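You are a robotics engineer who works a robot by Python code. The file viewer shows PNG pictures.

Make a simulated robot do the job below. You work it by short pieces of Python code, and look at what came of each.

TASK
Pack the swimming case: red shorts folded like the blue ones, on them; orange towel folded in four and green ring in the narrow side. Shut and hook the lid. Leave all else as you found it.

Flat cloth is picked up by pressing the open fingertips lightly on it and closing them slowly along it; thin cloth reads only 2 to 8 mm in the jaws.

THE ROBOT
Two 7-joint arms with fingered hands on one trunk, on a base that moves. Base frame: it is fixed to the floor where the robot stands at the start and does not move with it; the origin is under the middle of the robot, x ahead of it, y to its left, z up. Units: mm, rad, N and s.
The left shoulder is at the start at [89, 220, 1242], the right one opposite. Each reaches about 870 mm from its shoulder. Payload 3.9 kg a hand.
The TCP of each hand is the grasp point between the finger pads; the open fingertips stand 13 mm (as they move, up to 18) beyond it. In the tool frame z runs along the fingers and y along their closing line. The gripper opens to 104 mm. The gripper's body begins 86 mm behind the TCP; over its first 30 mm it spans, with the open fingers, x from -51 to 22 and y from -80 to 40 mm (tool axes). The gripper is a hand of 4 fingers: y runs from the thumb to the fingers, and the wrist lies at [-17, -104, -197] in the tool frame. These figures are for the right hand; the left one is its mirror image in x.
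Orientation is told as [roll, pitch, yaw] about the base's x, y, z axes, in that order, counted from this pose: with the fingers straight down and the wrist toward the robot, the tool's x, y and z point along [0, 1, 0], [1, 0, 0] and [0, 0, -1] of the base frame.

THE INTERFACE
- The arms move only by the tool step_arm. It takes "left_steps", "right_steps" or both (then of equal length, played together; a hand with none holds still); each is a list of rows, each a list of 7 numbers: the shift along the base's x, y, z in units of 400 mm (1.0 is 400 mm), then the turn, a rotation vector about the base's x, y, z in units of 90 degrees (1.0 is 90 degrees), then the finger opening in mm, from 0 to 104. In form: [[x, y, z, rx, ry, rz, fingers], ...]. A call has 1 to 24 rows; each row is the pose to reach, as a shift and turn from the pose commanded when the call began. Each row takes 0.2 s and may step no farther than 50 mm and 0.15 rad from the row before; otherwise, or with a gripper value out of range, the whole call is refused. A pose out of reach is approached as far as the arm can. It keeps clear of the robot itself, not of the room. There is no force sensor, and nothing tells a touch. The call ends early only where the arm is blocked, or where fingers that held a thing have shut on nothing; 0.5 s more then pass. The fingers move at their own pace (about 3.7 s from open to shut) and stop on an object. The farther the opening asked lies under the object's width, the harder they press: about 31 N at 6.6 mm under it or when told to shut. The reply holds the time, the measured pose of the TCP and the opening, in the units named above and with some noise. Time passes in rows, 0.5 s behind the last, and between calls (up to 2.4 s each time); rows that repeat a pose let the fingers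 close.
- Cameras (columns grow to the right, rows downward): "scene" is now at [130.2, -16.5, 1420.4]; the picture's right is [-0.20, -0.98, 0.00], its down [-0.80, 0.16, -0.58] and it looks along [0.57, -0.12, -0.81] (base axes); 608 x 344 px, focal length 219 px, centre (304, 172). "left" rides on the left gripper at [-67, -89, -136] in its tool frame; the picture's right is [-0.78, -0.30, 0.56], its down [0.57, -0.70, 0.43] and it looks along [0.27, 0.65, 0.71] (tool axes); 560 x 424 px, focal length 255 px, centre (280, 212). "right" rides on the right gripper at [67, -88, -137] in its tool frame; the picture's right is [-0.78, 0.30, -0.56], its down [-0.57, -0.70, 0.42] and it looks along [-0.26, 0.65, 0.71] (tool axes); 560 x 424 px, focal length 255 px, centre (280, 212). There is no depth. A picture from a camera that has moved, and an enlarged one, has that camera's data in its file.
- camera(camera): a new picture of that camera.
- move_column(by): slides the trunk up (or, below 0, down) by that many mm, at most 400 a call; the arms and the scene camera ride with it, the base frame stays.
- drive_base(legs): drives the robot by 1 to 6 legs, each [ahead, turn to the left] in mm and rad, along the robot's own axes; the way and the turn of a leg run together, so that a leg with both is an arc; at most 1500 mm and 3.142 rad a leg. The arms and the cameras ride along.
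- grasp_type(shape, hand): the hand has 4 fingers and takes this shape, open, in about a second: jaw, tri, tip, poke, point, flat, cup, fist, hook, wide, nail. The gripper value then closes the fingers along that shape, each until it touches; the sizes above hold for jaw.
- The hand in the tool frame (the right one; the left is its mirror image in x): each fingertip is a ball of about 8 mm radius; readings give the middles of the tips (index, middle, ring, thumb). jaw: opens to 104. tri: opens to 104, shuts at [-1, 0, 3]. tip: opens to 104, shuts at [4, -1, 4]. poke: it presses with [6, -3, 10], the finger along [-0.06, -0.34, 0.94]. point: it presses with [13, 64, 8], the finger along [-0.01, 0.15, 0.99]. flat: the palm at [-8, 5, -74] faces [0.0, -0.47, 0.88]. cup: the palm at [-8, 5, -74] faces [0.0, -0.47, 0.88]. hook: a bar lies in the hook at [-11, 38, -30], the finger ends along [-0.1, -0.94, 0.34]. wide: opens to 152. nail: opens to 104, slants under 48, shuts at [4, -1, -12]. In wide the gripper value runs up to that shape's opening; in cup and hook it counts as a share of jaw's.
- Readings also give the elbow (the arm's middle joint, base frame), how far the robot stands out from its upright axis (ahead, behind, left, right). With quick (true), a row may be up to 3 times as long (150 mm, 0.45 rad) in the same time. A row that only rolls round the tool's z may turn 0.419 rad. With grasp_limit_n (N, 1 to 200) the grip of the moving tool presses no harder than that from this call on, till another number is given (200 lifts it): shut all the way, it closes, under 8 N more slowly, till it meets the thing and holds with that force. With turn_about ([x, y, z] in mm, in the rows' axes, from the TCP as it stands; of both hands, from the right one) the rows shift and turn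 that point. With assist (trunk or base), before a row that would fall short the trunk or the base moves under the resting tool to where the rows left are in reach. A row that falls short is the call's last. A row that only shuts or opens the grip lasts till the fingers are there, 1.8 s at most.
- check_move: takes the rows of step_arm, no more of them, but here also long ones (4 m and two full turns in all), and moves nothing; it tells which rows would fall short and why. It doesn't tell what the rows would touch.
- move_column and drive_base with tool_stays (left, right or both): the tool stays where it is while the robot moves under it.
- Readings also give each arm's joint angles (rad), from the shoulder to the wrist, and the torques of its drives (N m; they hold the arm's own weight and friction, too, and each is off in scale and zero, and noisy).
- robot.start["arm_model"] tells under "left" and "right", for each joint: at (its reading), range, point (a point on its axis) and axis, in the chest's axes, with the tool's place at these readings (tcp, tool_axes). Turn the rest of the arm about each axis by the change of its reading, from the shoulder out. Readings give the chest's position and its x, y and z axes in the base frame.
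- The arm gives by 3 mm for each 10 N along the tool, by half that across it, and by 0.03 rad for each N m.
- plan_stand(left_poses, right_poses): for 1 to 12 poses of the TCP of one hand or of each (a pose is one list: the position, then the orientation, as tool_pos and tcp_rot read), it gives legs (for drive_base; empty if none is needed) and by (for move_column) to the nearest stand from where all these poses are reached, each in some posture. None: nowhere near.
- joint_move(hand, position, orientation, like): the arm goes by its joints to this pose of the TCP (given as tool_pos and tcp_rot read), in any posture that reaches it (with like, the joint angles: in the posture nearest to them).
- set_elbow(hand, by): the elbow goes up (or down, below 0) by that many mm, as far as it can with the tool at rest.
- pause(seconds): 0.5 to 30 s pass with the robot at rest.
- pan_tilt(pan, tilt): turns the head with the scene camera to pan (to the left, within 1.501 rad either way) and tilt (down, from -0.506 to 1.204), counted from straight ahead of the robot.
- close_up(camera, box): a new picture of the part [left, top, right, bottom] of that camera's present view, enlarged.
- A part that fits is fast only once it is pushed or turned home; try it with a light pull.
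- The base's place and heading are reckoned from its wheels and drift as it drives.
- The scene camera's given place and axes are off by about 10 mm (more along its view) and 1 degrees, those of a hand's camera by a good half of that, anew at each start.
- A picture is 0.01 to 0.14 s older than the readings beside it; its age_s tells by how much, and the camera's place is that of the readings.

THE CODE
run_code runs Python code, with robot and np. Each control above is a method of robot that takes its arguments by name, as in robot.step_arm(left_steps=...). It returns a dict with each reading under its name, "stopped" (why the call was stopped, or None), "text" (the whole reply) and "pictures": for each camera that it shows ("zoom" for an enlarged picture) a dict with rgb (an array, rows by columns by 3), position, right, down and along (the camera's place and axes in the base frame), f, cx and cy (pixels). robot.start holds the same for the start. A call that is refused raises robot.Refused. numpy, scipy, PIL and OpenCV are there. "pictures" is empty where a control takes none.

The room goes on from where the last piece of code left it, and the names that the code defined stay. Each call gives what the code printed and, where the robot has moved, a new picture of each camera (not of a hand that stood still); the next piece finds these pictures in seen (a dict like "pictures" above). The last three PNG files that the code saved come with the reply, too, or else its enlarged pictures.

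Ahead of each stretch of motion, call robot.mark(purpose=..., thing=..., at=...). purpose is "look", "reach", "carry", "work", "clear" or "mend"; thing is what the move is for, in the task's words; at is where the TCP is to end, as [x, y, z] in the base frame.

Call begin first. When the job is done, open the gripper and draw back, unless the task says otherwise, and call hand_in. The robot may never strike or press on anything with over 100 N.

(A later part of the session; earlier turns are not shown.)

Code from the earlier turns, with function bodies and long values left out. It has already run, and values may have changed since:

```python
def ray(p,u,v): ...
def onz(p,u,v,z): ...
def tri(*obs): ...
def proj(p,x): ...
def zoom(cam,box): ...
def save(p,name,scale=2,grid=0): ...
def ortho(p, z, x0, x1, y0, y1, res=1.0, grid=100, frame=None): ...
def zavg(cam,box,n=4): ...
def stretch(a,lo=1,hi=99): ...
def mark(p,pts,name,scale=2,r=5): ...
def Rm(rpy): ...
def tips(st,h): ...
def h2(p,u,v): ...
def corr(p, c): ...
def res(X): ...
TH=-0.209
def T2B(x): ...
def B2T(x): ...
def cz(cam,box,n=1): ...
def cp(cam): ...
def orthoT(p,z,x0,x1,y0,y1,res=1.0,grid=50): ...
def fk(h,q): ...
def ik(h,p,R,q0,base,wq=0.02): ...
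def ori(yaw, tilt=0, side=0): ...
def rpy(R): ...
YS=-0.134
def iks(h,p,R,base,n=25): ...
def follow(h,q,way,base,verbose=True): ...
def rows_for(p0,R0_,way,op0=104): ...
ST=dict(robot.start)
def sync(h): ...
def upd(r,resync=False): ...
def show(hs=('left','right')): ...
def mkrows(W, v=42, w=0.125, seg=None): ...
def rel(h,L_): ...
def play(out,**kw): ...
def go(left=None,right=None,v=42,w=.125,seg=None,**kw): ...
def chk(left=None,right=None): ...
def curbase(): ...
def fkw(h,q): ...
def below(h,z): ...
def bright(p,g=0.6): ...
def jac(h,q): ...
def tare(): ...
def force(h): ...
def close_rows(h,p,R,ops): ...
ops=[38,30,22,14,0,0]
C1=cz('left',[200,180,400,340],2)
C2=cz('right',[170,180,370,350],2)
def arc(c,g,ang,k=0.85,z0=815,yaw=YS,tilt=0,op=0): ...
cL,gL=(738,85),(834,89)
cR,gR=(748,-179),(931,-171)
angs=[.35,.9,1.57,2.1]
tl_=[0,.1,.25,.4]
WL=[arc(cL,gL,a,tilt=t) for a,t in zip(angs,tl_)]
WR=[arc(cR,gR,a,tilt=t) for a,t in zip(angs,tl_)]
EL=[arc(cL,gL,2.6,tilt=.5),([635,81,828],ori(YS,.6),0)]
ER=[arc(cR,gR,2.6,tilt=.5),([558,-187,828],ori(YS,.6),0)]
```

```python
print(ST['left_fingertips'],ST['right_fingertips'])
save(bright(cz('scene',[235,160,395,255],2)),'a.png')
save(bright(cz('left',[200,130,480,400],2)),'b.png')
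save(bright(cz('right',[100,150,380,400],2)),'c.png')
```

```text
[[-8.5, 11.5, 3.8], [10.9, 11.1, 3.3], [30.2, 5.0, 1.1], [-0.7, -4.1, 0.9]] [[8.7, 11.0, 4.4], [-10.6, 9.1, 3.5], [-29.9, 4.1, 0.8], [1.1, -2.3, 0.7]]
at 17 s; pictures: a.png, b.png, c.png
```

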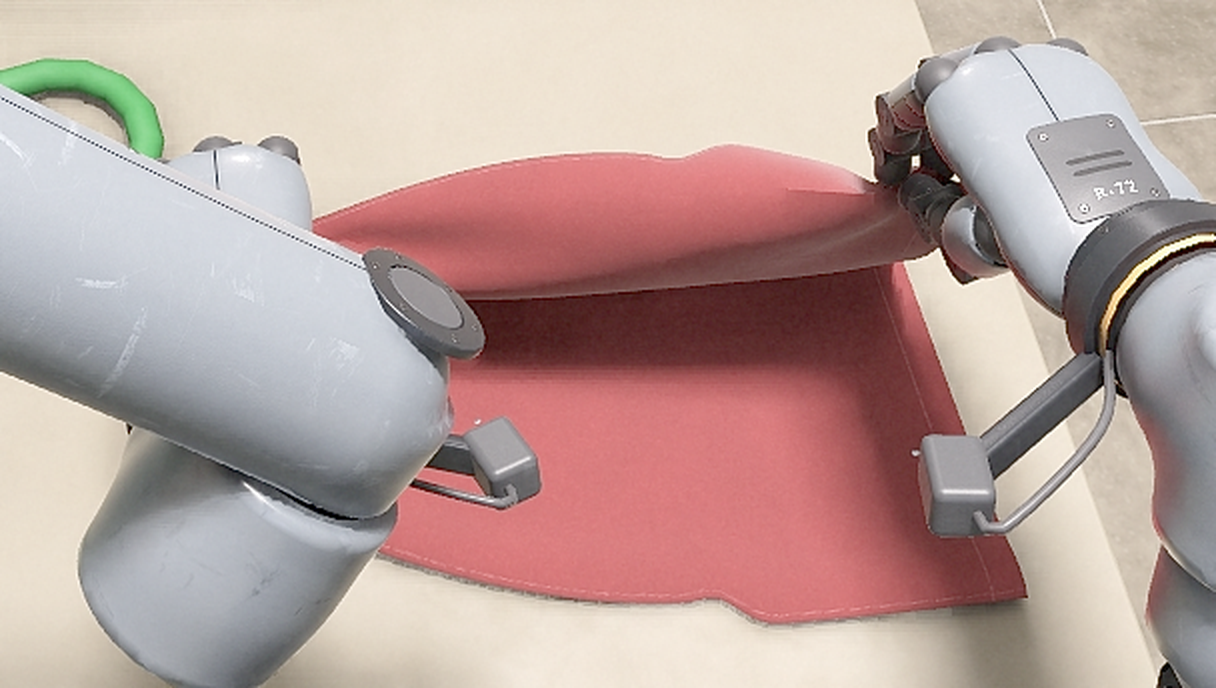

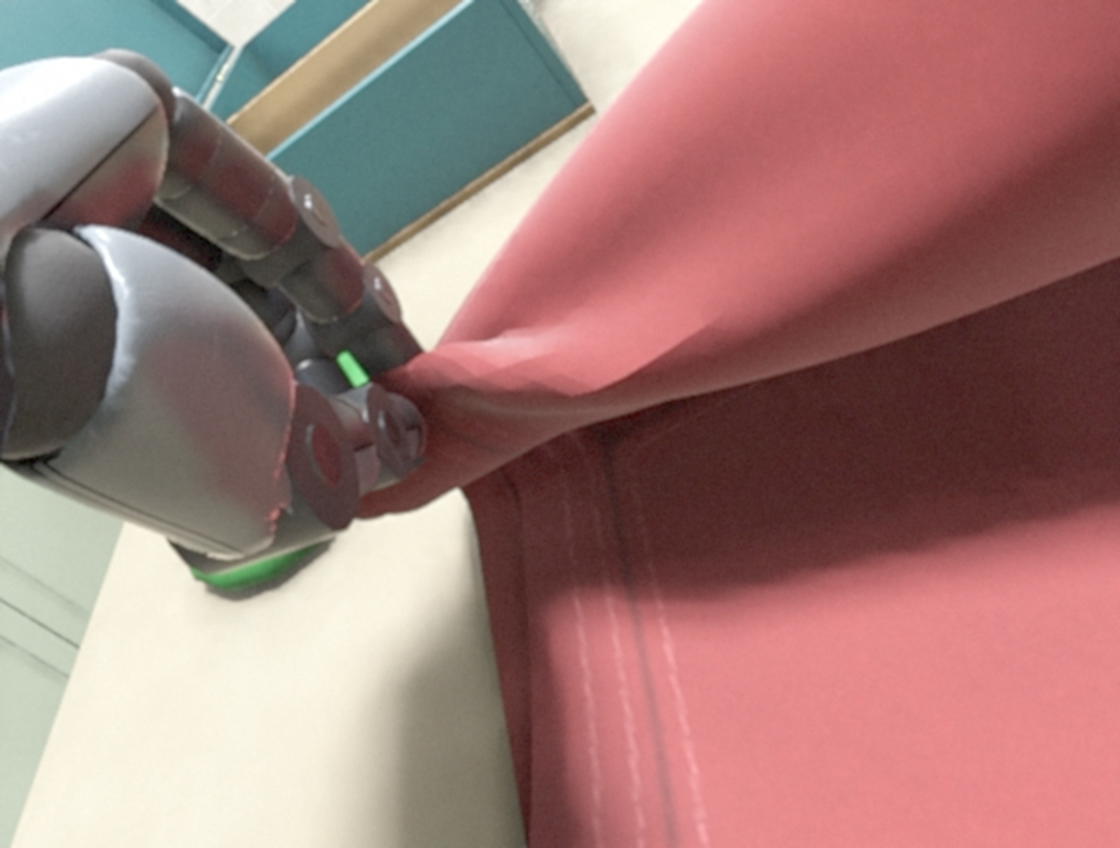

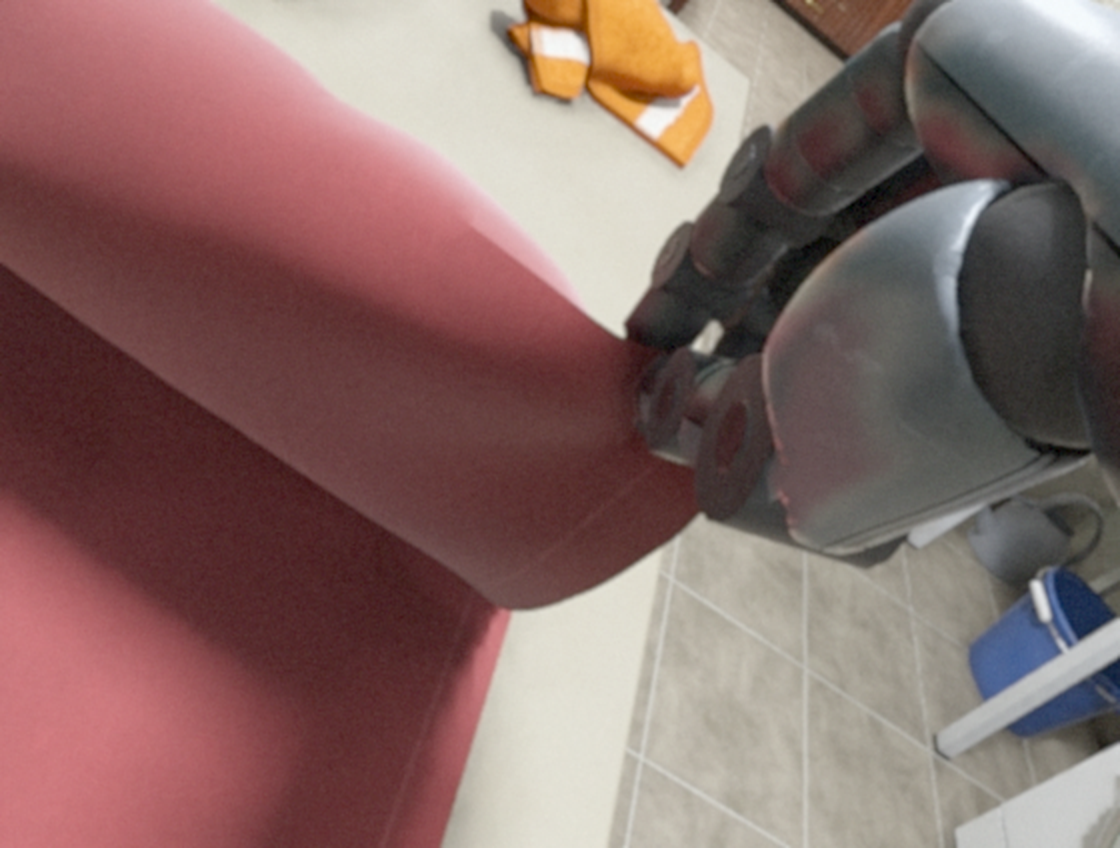

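```python
EL=[arc(cL,gL,2.6,tilt=.55),([637,81,832],ori(YS,.7),0)];ER=[arc(cR,gR,2.6,tilt=.55),([560,-187,832],ori(YS,.7),0)]
chk(left=EL,right=ER)
r=go(left=EL,right=ER,v=25)
save(bright(cz('scene',[235,160,395,255],2)),'a.png')
```

```text
5 rows; every row is in reach
left fingertips at the last pose, as now bent (base frame): [[651.0, -62.0, 837.0], [652.0, -43.0, 836.0], [648.0, -23.0, 835.0], [637.0, -53.0, 829.0]]
right fingertips at the last pose, as now bent (base frame): [[521.0, -292.0, 836.0], [516.0, -311.0, 836.0], [509.0, -329.0, 834.0], [508.0, -297.0, 831.0]]
rows 7
left T [637.   80.9 832.7] d [-0.  -0.1  0.7] rot [-0.002 -0.7   -0.131] open 3.2 q [ 1.44 -0.07 -2.38  1.67 -2.86  1.81 -0.4 ] tq [9.21, 2.01, 4.5, 1.58, -0.17, 1.39, -0.22] elb [ 550.  175. 1227.]
right T [ 559.4 -186.   832.1] d [-0.6  1.   0.1] rot [-0.002 -0.704 -0.133] open 3.4 q [-0.7   0.81 -0.5   1.82 -1.99 -0.68  2.58] tq [-3.26, 4.84, 2.8, 5.35, 0.28, -1.01, -0.01] elb [ 154. -382. 1138.]
t 18.8 base [218.1, -13.2, -0.132] chest [214.5, -12.6, 1300.1]
at 19 s; pictures: scene, right, left, a.png
```

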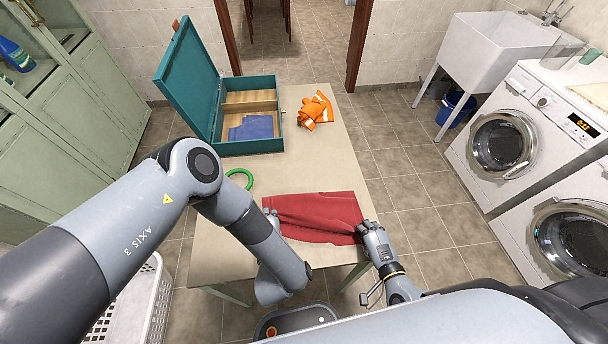

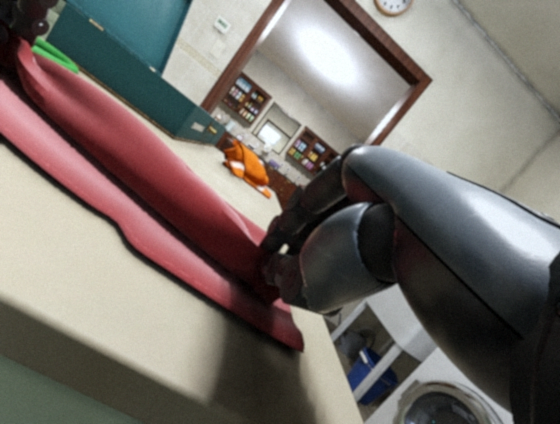

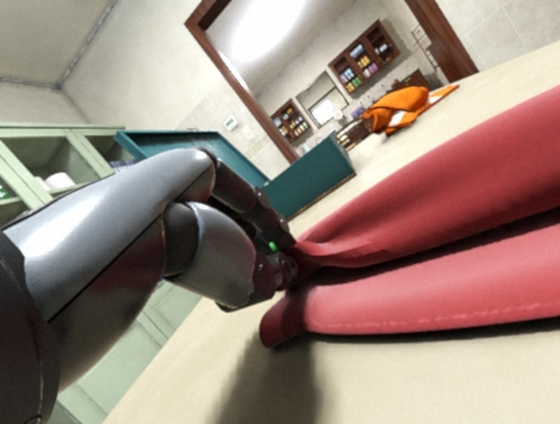

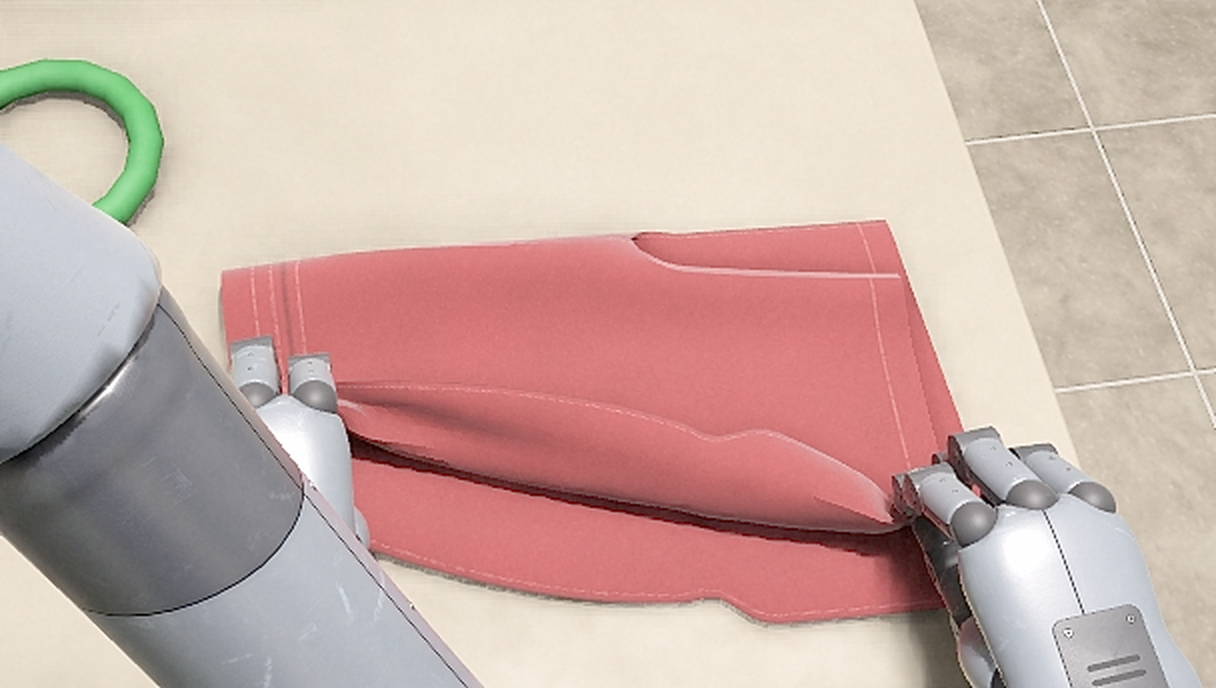

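```python
orthoT(bright(cz('scene',[215,130,395,265],2)),812,450,900,-300,300,res=0.5).save('a.png')
```

```text
at 19 s; pictures: a.png
```

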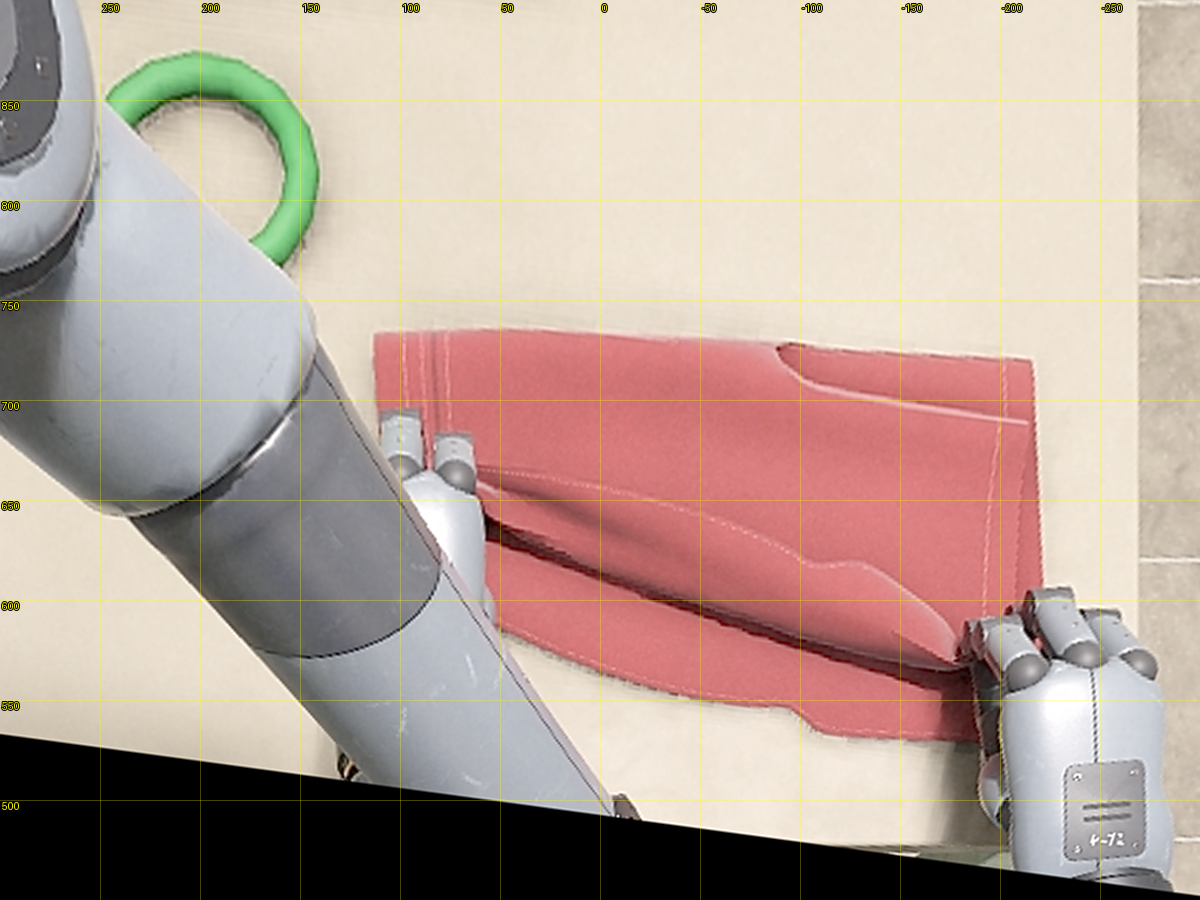

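```python
r=go(left=[([643,81,834],ori(YS,.7),0),([643,81,834],ori(YS,.7),26)],right=[([585,-191,834],ori(YS,.7),0),([585,-191,834],ori(YS,.7),26)],seg=[2,1])
orthoT(bright(cz('scene',[215,130,395,265],2)),812,450,900,-300,300,res=0.5).save('a.png')
```

```text
rows 3
left T [643.2  81.1 834. ] d [0.2 0.1 0. ] rot [-0.002 -0.698 -0.131] open 27.2 q [ 1.45 -0.06 -2.38  1.67 -2.86  1.8  -0.4 ] tq [9.49, 1.65, 4.8, 1.99, -0.27, 1.19, -0.21] elb [ 551.  176. 1230.]
right T [ 584.1 -190.5  834.8] d [-0.9  0.5  0.8] rot [-0.002 -0.7   -0.133] open 27.6 q [-0.66  0.81 -0.48  1.81 -1.95 -0.63  2.56] tq [-1.81, 4.61, 2.55, 5.38, 0.2, -0.86, 0.02] elb [ 164. -383. 1131.]
t 20.3 base [218.1, -13.2, -0.132] chest [214.7, -12.4, 1300.1]
at 20 s; pictures: scene, right, left, a.png
```

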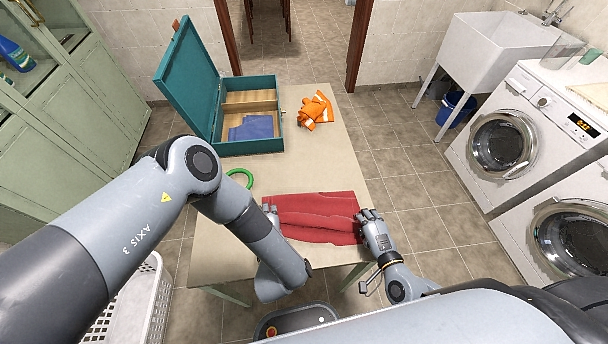

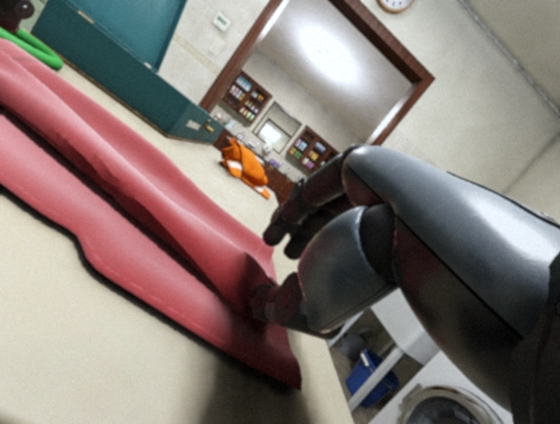

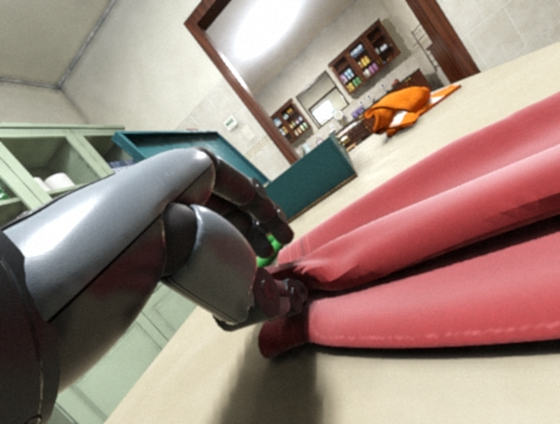

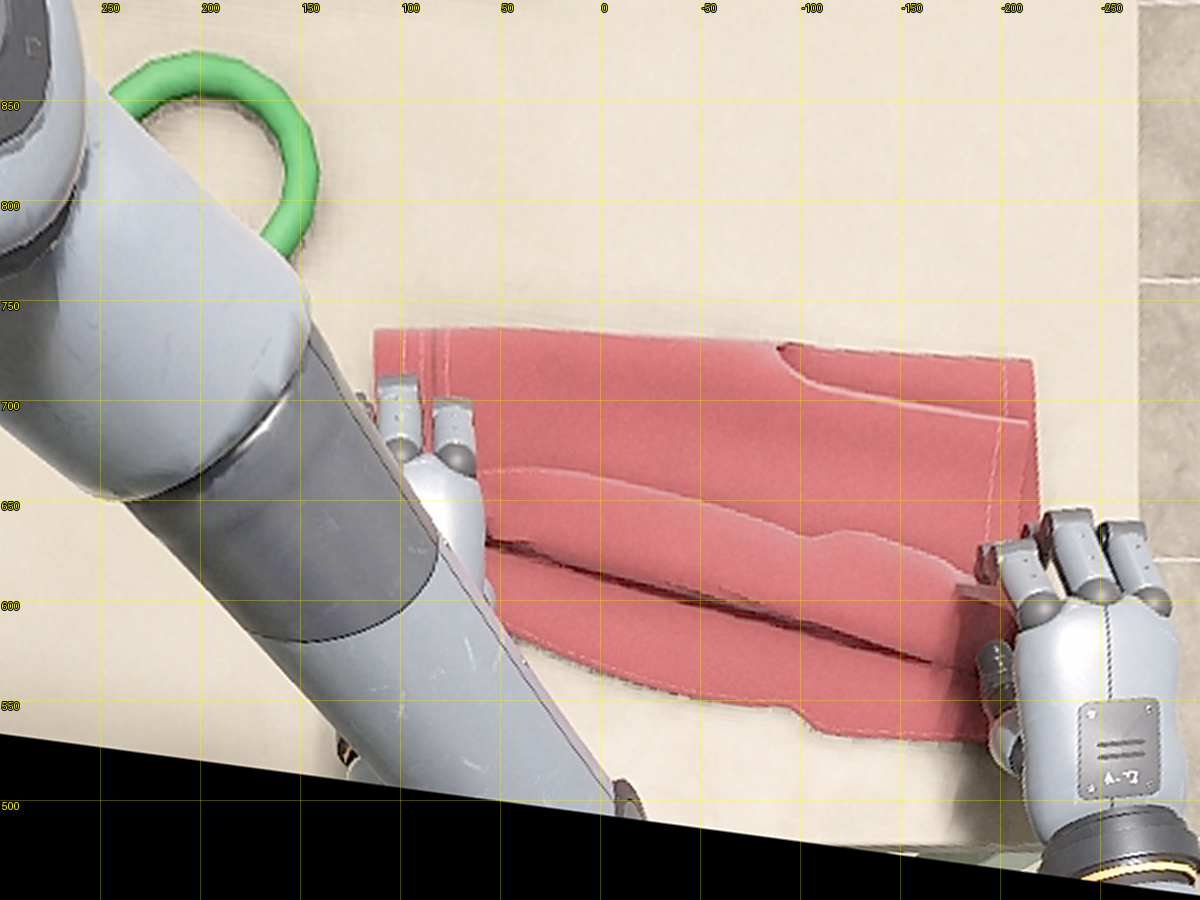

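```python
D1=cz('scene',[250,175,390,255],3);save(bright(D1),'a.png')
D2=cz('right',[0,30,340,400],2);save(bright(D2),'b.png')
D3=cz('left',[240,130,560,372],2);save(bright(D3),'c.png')
```

```text
at 20 s; pictures: a.png, b.png, c.png
```

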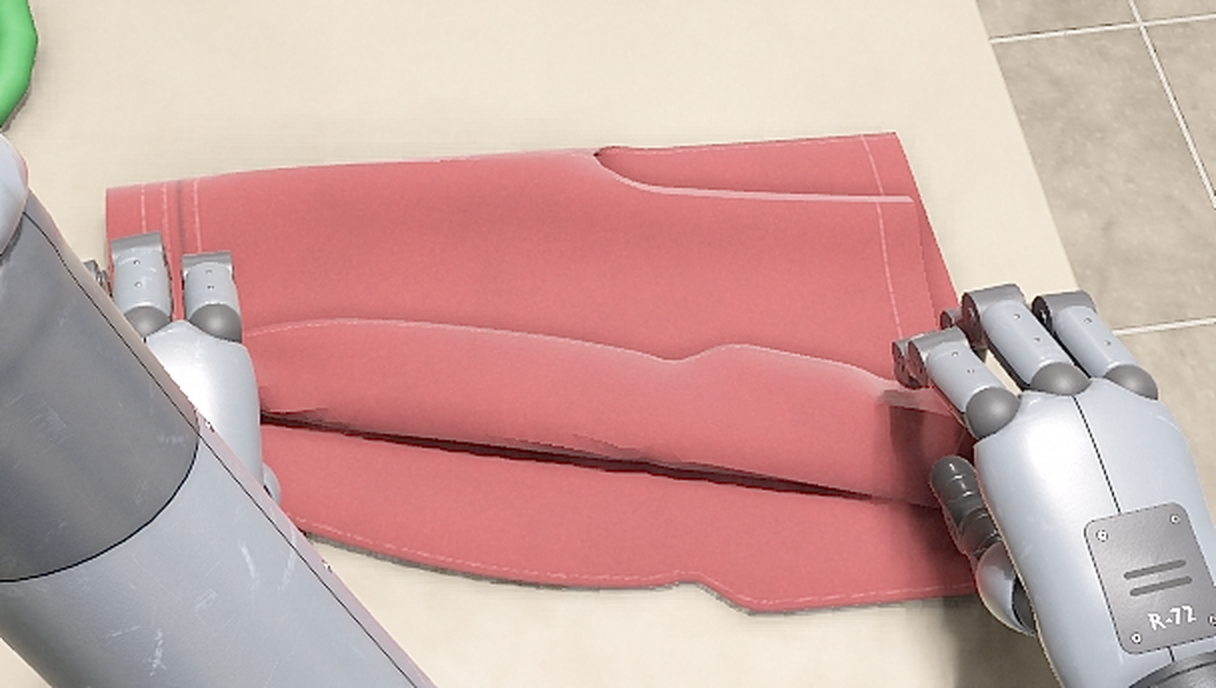

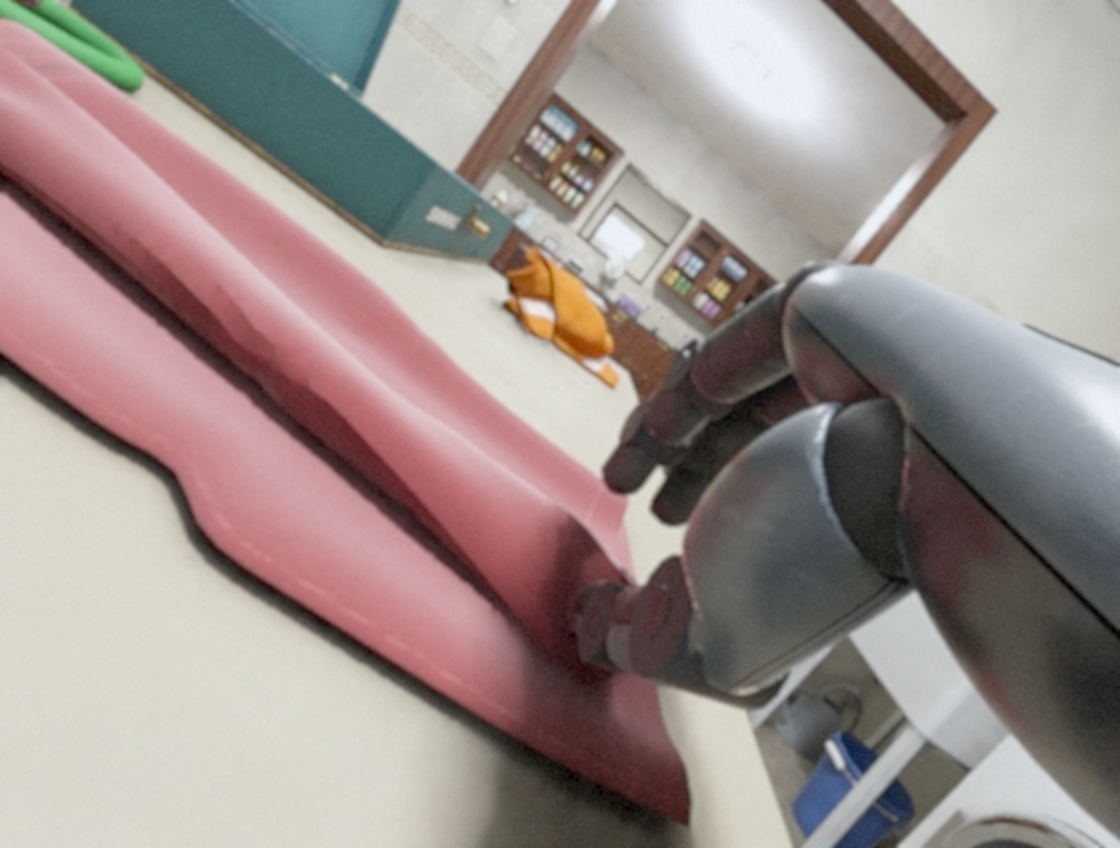

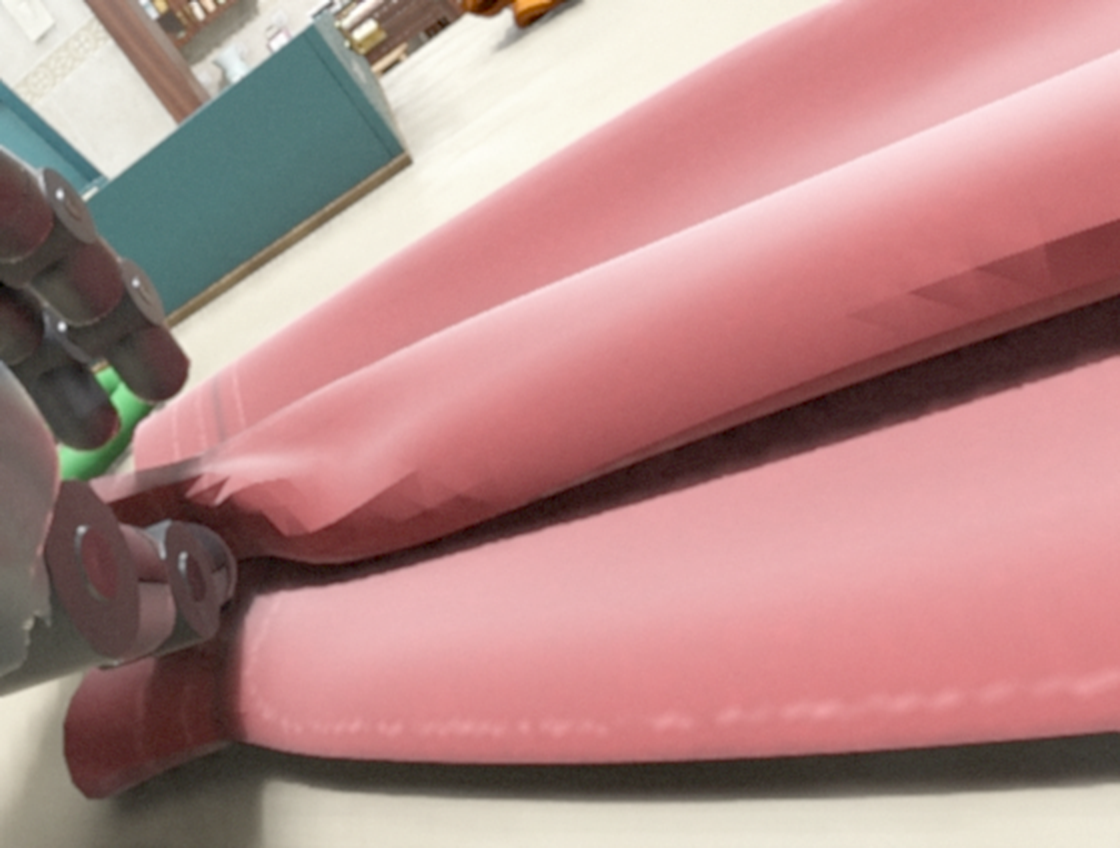

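```python
def online(p,u,v,a,b):
    o,d=ray(p,u,v);o=B2T(o);d=B2T(d);a=np.array(a,float);b=np.array(b,float)
    t=np.linalg.solve(np.array([d[:2],a-b]).T,a-o[:2])[0];return (o+d*t).round()
for uv in [(100,110),(200,215),(350,355),(480,455),(560,505)]:print('flap top',online(D2,uv[0]/2,uv[1]/2,(640,0),(605,-150)),'edge',online(D2,uv[0]/2,uv[1]/2,(660,0),(628,-150)))
for uv in [(300,405),(600,258),(1000,100)]:print('flap top L',online(D3,uv[0]/2,uv[1]/2,(640,0),(605,-150)))
for uv in [(100,258),(300,430),(460,570)]:print('under roll',online(D2,uv[0]/2,uv[1]/2,(612,0),(575,-150)))
for uv in [(300,240),(450,365),(560,450)]:print('far top',online(D2,uv[0]/2,uv[1]/2,(720,0),(685,-150)))
print(B2T(tri((D2,175/2,465/2),(D1,695/2,572/2))[0]))
print(B2T(tips(ST,'left')).round(),B2T(tips(ST,'right')).round())
```

```text
flap top [645.  22. 830.] edge [668.  39. 824.]
flap top [634. -24. 824.] edge [658. -11. 817.]
flap top [619. -89. 819.] edge [642. -83. 811.]
flap top [ 607. -141.  820.] edge [ 630. -141.  812.]
flap top [ 600. -170.  824.] edge [ 623. -174.  816.]
flap top L [652.  51. 825.]
flap top L [638.  -7. 826.]
flap top L [627. -56. 821.]
under roll [606. -24. 805.]
under roll [588. -97. 804.]
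under roll [ 574. -154.  802.]
far top [715. -19. 818.]
far top [ 695. -107.  816.]
far top [ 681. -169.  817.]
[551.049 -93.298 802.4  ]
[[663.  74. 845.]
 [661.  94. 844.]
 [657. 113. 847.]
 [628.  80. 817.]] [[ 602. -179.  846.]
 [ 603. -200.  845.]
 [ 603. -221.  848.]
 [ 568. -191.  818.]]
at 20 s; pictures: none, as the robot has not moved
```

```python
def oT(yawT,tilt=0,side=0): return ori(yawT+TH,tilt,side)
def at_tool(ptT,R,off): return np.array(ptT,float)-B2T(R@np.array(off,float))
RL=oT(-0.25,-0.2);RR=oT(0.1,-0.2);OP=70
fo=[0,43,4]
pL=at_tool([681,22,817],RL,fo);pR=at_tool([650,-122,817],RR,fo)
print(pL,pR,'cams',pL+B2T(RL@[-67,-89,-136]),pR+B2T(RR@[67,-88,-137]))
WL=[([635,78,862],ori(YS,.5),OP),(pL+[0,5,35],RL,OP),(pL,RL,OP)]
WR=[([577,-188,862],ori(YS,.5),OP),(pR+[0,-5,35],RR,OP),(pR,RR,OP)]
dL=np.array([-np.cos(.15),np.sin(.15),0]);dR=np.array([-1,0.05,0])
SL=[(pL+dL*d+[0,0,z],RL,OP) for d,z in((25,1),(55,6),(90,13),(120,16))]
SR=[(pR+dR*d+[0,0,z],RR,OP) for d,z in((25,1),(55,6),(90,13),(120,16))]
chk(left=WL+SL,right=WR+SR)
```

```text
[640.937  32.23  829.463] [ 608.858 -126.128  829.463] cams [566.026 -17.792 980.434] [543.436 -65.356 981.215]
14 rows; every row is in reach
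left fingertips at the last pose, as now bent (base frame): [[535.0, -76.0, 838.0], [544.0, -58.0, 838.0], [554.0, -40.0, 842.0], [502.0, -49.0, 847.0]]
right fingertips at the last pose, as now bent (base frame): [[474.0, -212.0, 838.0], [472.0, -231.0, 838.0], [470.0, -251.0, 842.0], [430.0, -216.0, 847.0]]
at 20 s; pictures: scene
```

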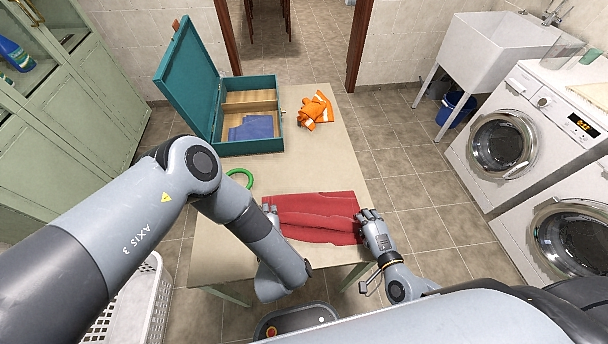

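```python
pL=at_tool([681,28,817],RL,fo);pR=at_tool([650,-126,817],RR,fo)
WL=[([635,78,865],ori(YS,.5),OP),(pL+[0,5,35],RL,OP),(pL,RL,OP)]
WR=[([577,-188,865],ori(YS,.5),OP),(pR+[0,-5,35],RR,OP),(pR,RR,OP)]
robot.mark(purpose='mend',thing='red shorts',at=T2B(pR).tolist())
r=go(left=WL,right=WR,seg=[2,6,3])
print(B2T(tips(ST,'left')).round(),B2T(tips(ST,'right')).round())
save(bright(cz('left',[160,130,460,360],2)),'a.png');save(bright(cz('right',[100,130,400,360],2)),'b.png')
```

```text
rows 11
left T [641.5  38.8 829.4] d [ 0.6  0.6 -0.1] rot [ 0.     0.199 -0.461] open 69.4 q [ 1.77  0.25 -2.25  1.62 -2.17  0.57 -1.25] tq [14.05, 5.85, 5.87, -1.02, 0.0, 0.24, -0.34] elb [ 574.  228. 1347.]
right T [ 609.3 -129.7  829.7] d [0.4 0.4 0.2] rot [-0.002  0.201 -0.106] open 69.7 q [-0.13  0.87 -0.76  2.18  0.12 -1.16  0.98] tq [4.27, 4.49, 4.93, 6.68, -1.09, 0.35, 0.07] elb [ 300. -392. 1096.]
t 23.0 base [218.2, -13.2, -0.132] chest [215.6, -11.9, 1298.9]
[[678.  18. 817.]
 [683.  39. 818.]
 [691.  60. 820.]
 [599.  50. 835.]] [[ 649. -114.  817.]
 [ 651. -136.  817.]
 [ 655. -158.  821.]
 [ 565. -134.  835.]]
at 23 s; pictures: scene, right, left, a.png, b.png
```

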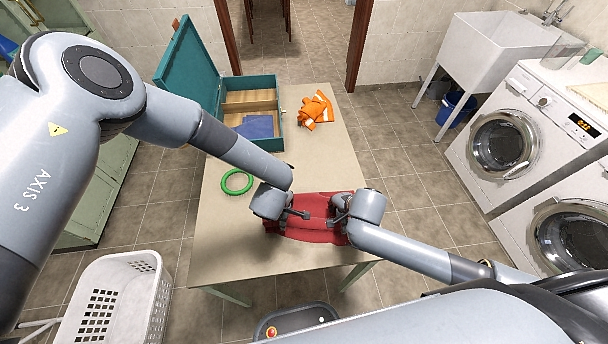

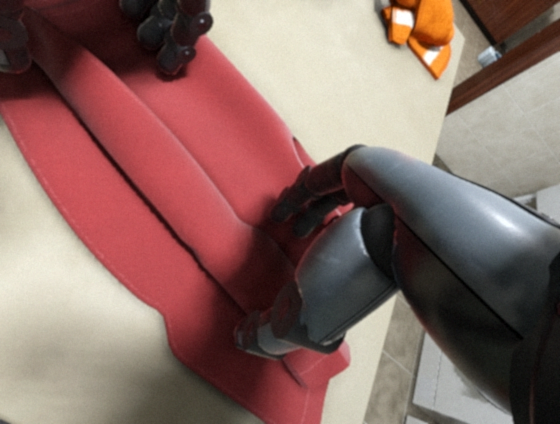

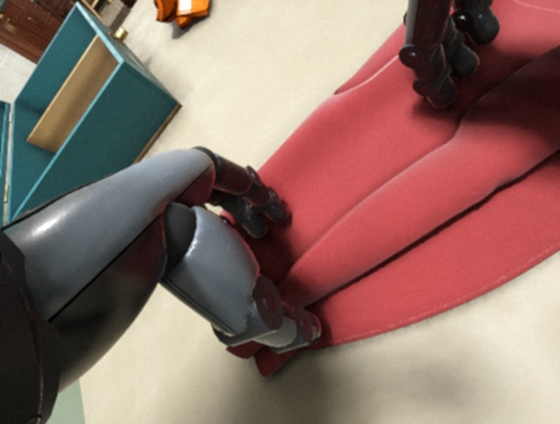

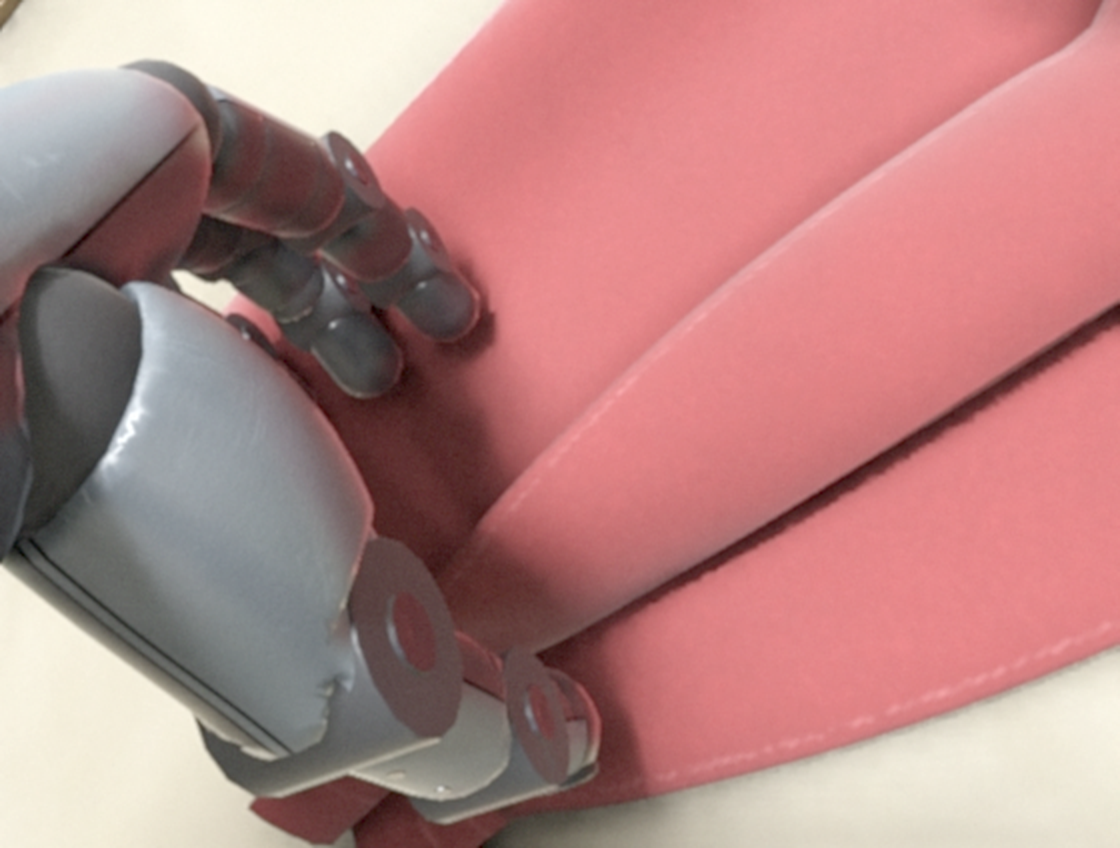

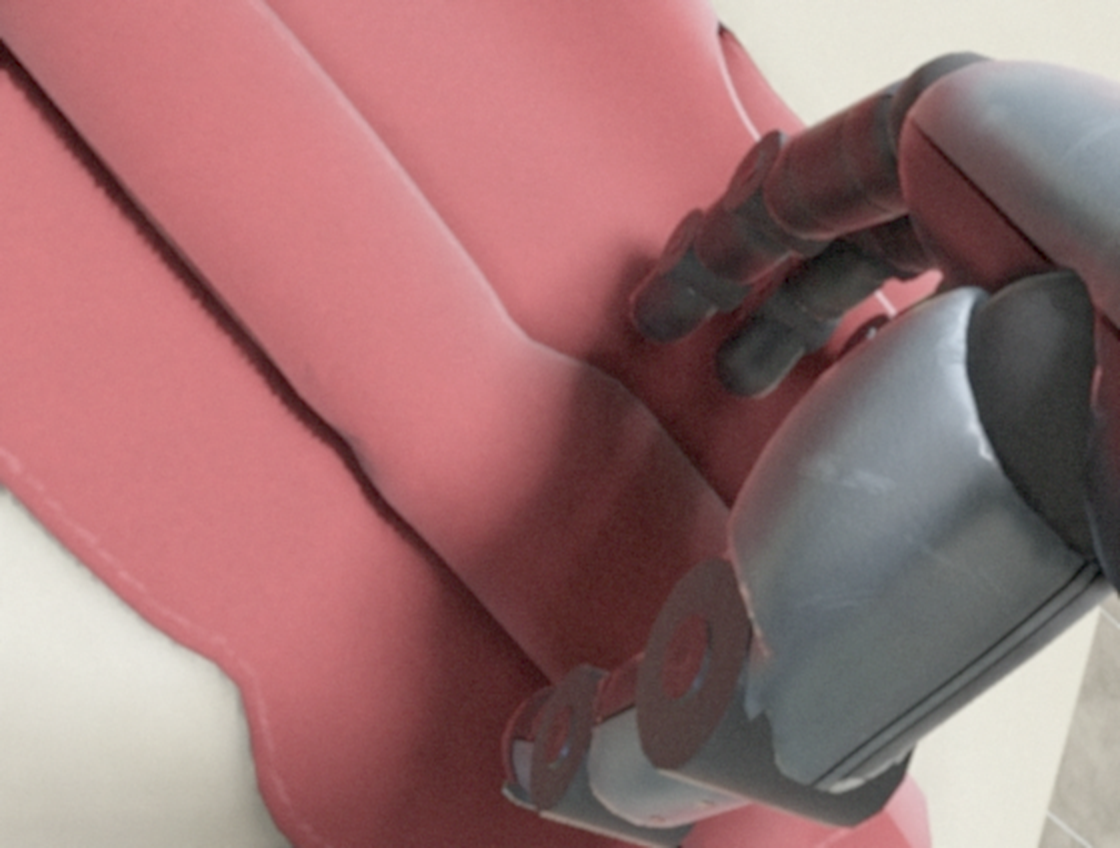

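```python
dL=np.array([-1,-0.05,0]);dR=np.array([-1,0.03,0])
SL=[(pL+dL*d+[0,0,z],RL,OP) for d,z in((10,-1.5),(35,-1),(60,3))]
SR=[(pR+dR*d+[0,0,z],RR,OP) for d,z in((6,-4),(30,-4),(55,0))]
robot.mark(purpose='mend',thing='red shorts',at=T2B(pR+dR*110).tolist())
r=go(left=SL,right=SR,v=13)
save(bright(cz('left',[160,130,560,400],2)),'a.png');save(bright(cz('right',[40,100,400,424],2)),'b.png')
```

```text
rows 5
left T [581.   35.9 832.9] d [0.1 0.7 0.4] rot [ 0.     0.196 -0.461] open 69.4 q [ 1.75  0.25 -2.19  1.81 -2.32  0.74 -1.06] tq [11.71, 4.24, 6.33, 0.41, -0.05, 0.34, -0.34] elb [ 575.  229. 1345.]
right T [ 553.5 -128.5  829.5] d [-0.4  0.   0. ] rot [-0.002  0.197 -0.108] open 69.8 q [-0.28  0.91 -0.8   2.27 -0.03 -1.13  1.05] tq [3.18, 4.51, 3.68, 7.19, -0.93, 0.23, -0.05] elb [ 261. -402. 1110.]
t 24.5 base [218.1, -13.2, -0.132] chest [214.5, -12.6, 1300.1]
at 24 s; pictures: scene, right, left, a.png, b.png
```

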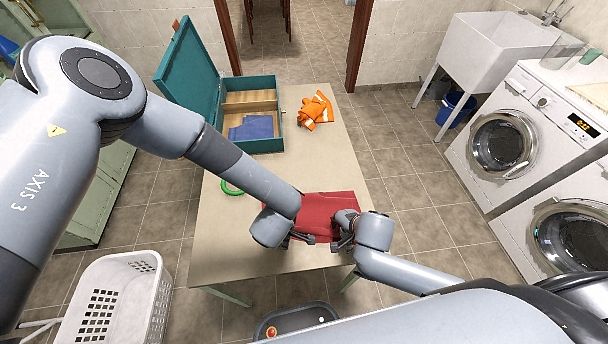

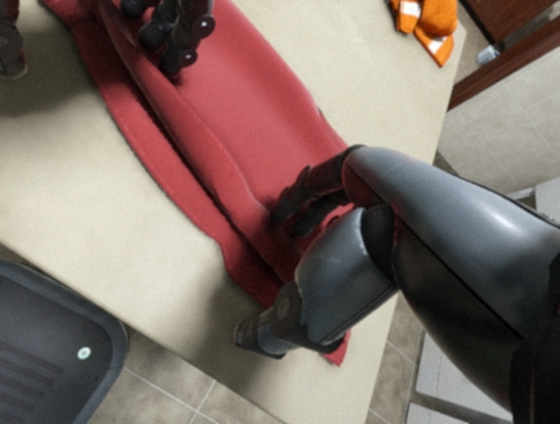

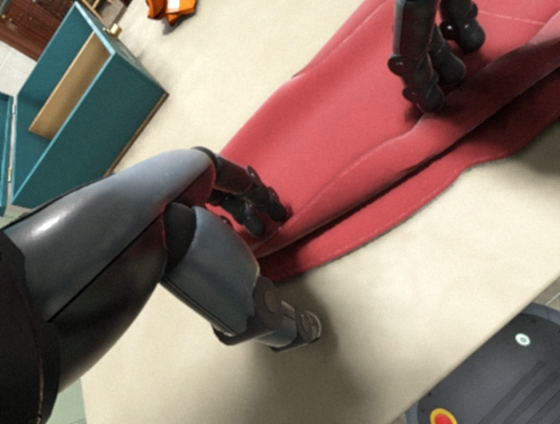

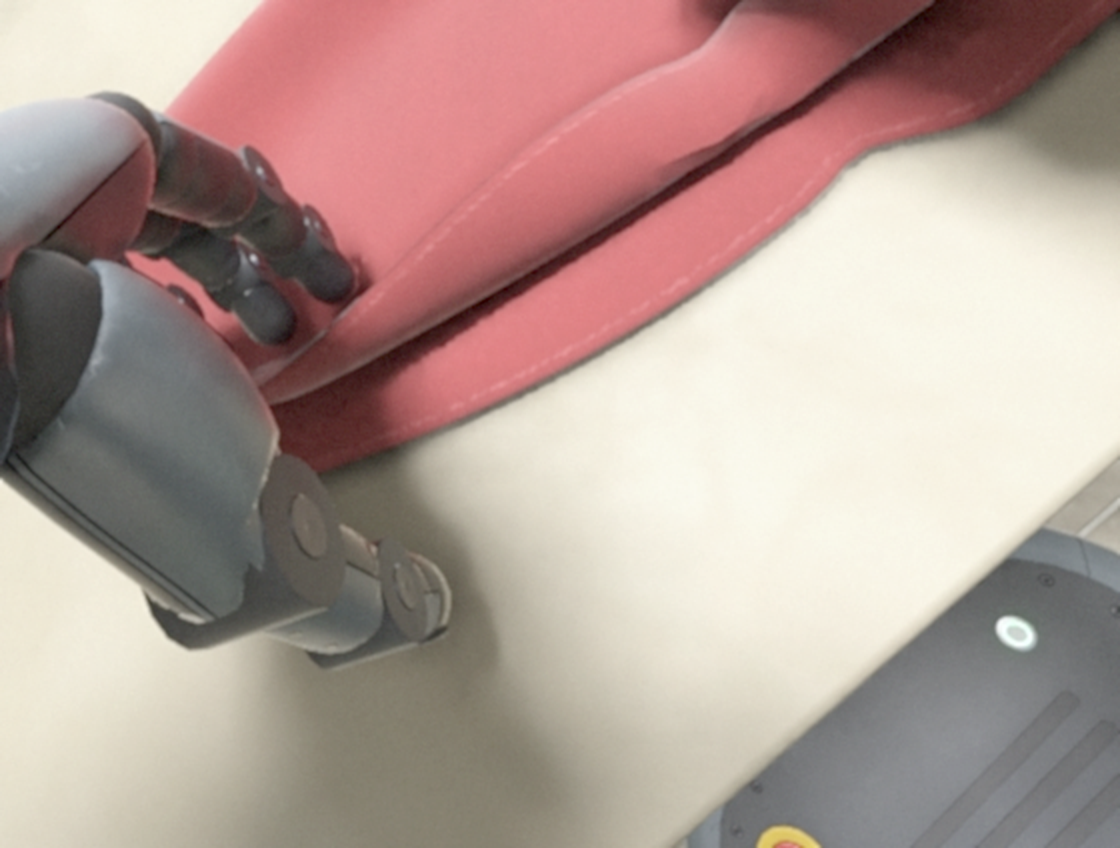

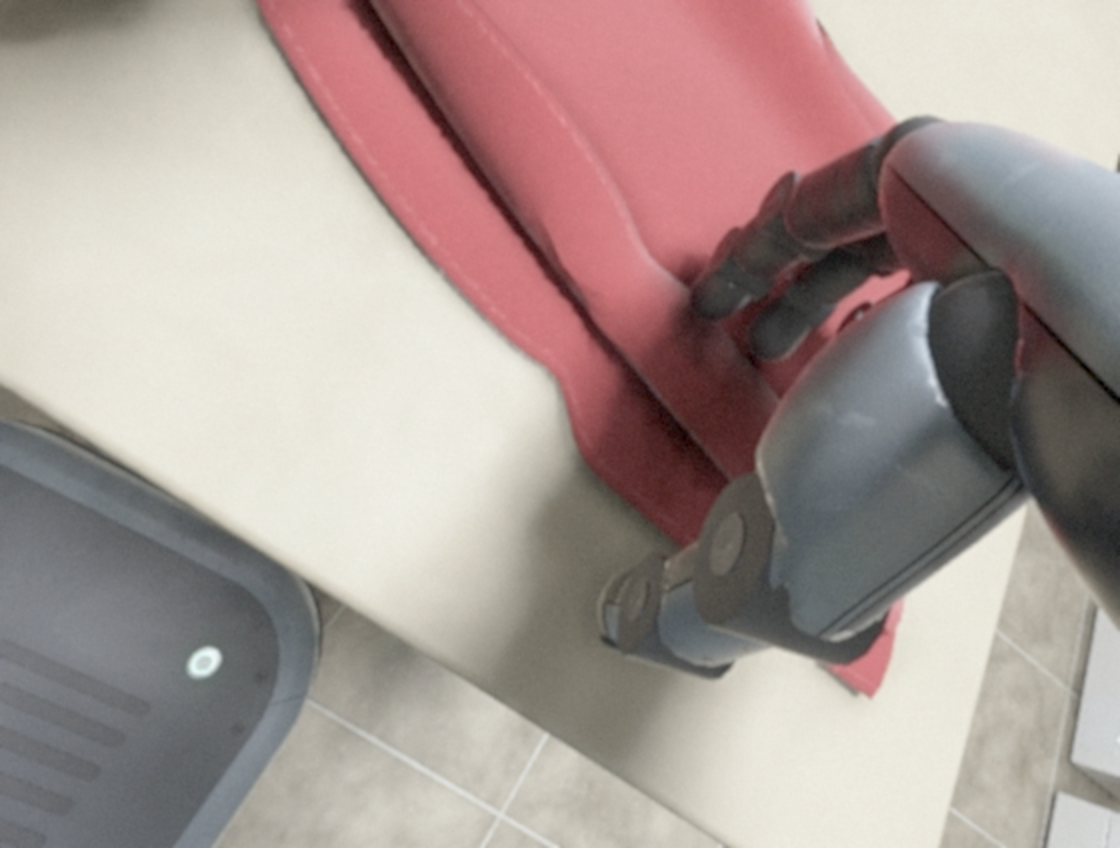

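```python
SL=[(pL+dL*d+[0,y,z],RL,OP) for d,y,z in((85,-4,5),(110,-8,11))]
SR=[(pR+dR*d+[0,0,z],RR,OP) for d,z in((80,2),(105,9))]
r=go(left=SL,right=SR,v=13)
save(bright(cz('left',[160,130,560,400],2)),'a.png');save(bright(cz('right',[40,100,400,424],2)),'b.png')
```

```text
rows 5
left T [530.7  25.2 840.9] d [-0.2  0.4  0.4] rot [ 0.     0.196 -0.461] open 69.4 q [ 1.74  0.22 -2.13  1.92 -2.37  0.88 -0.96] tq [11.06, 4.83, 6.59, 1.34, -0.07, 0.5, -0.24] elb [ 574.  219. 1340.]
right T [ 503.5 -126.6  838.9] d [-0.3  0.4  0.4] rot [-0.002  0.197 -0.108] open 69.8 q [-0.43  0.95 -0.82  2.37 -0.18 -1.12  1.09] tq [1.06, 3.25, 2.37, 7.06, -0.94, 0.24, -0.02] elb [ 223. -407. 1128.]
t 26.0 base [218.1, -13.2, -0.132] chest [214.6, -12.6, 1300.1]
at 26 s; pictures: scene, right, left, a.png, b.png
```

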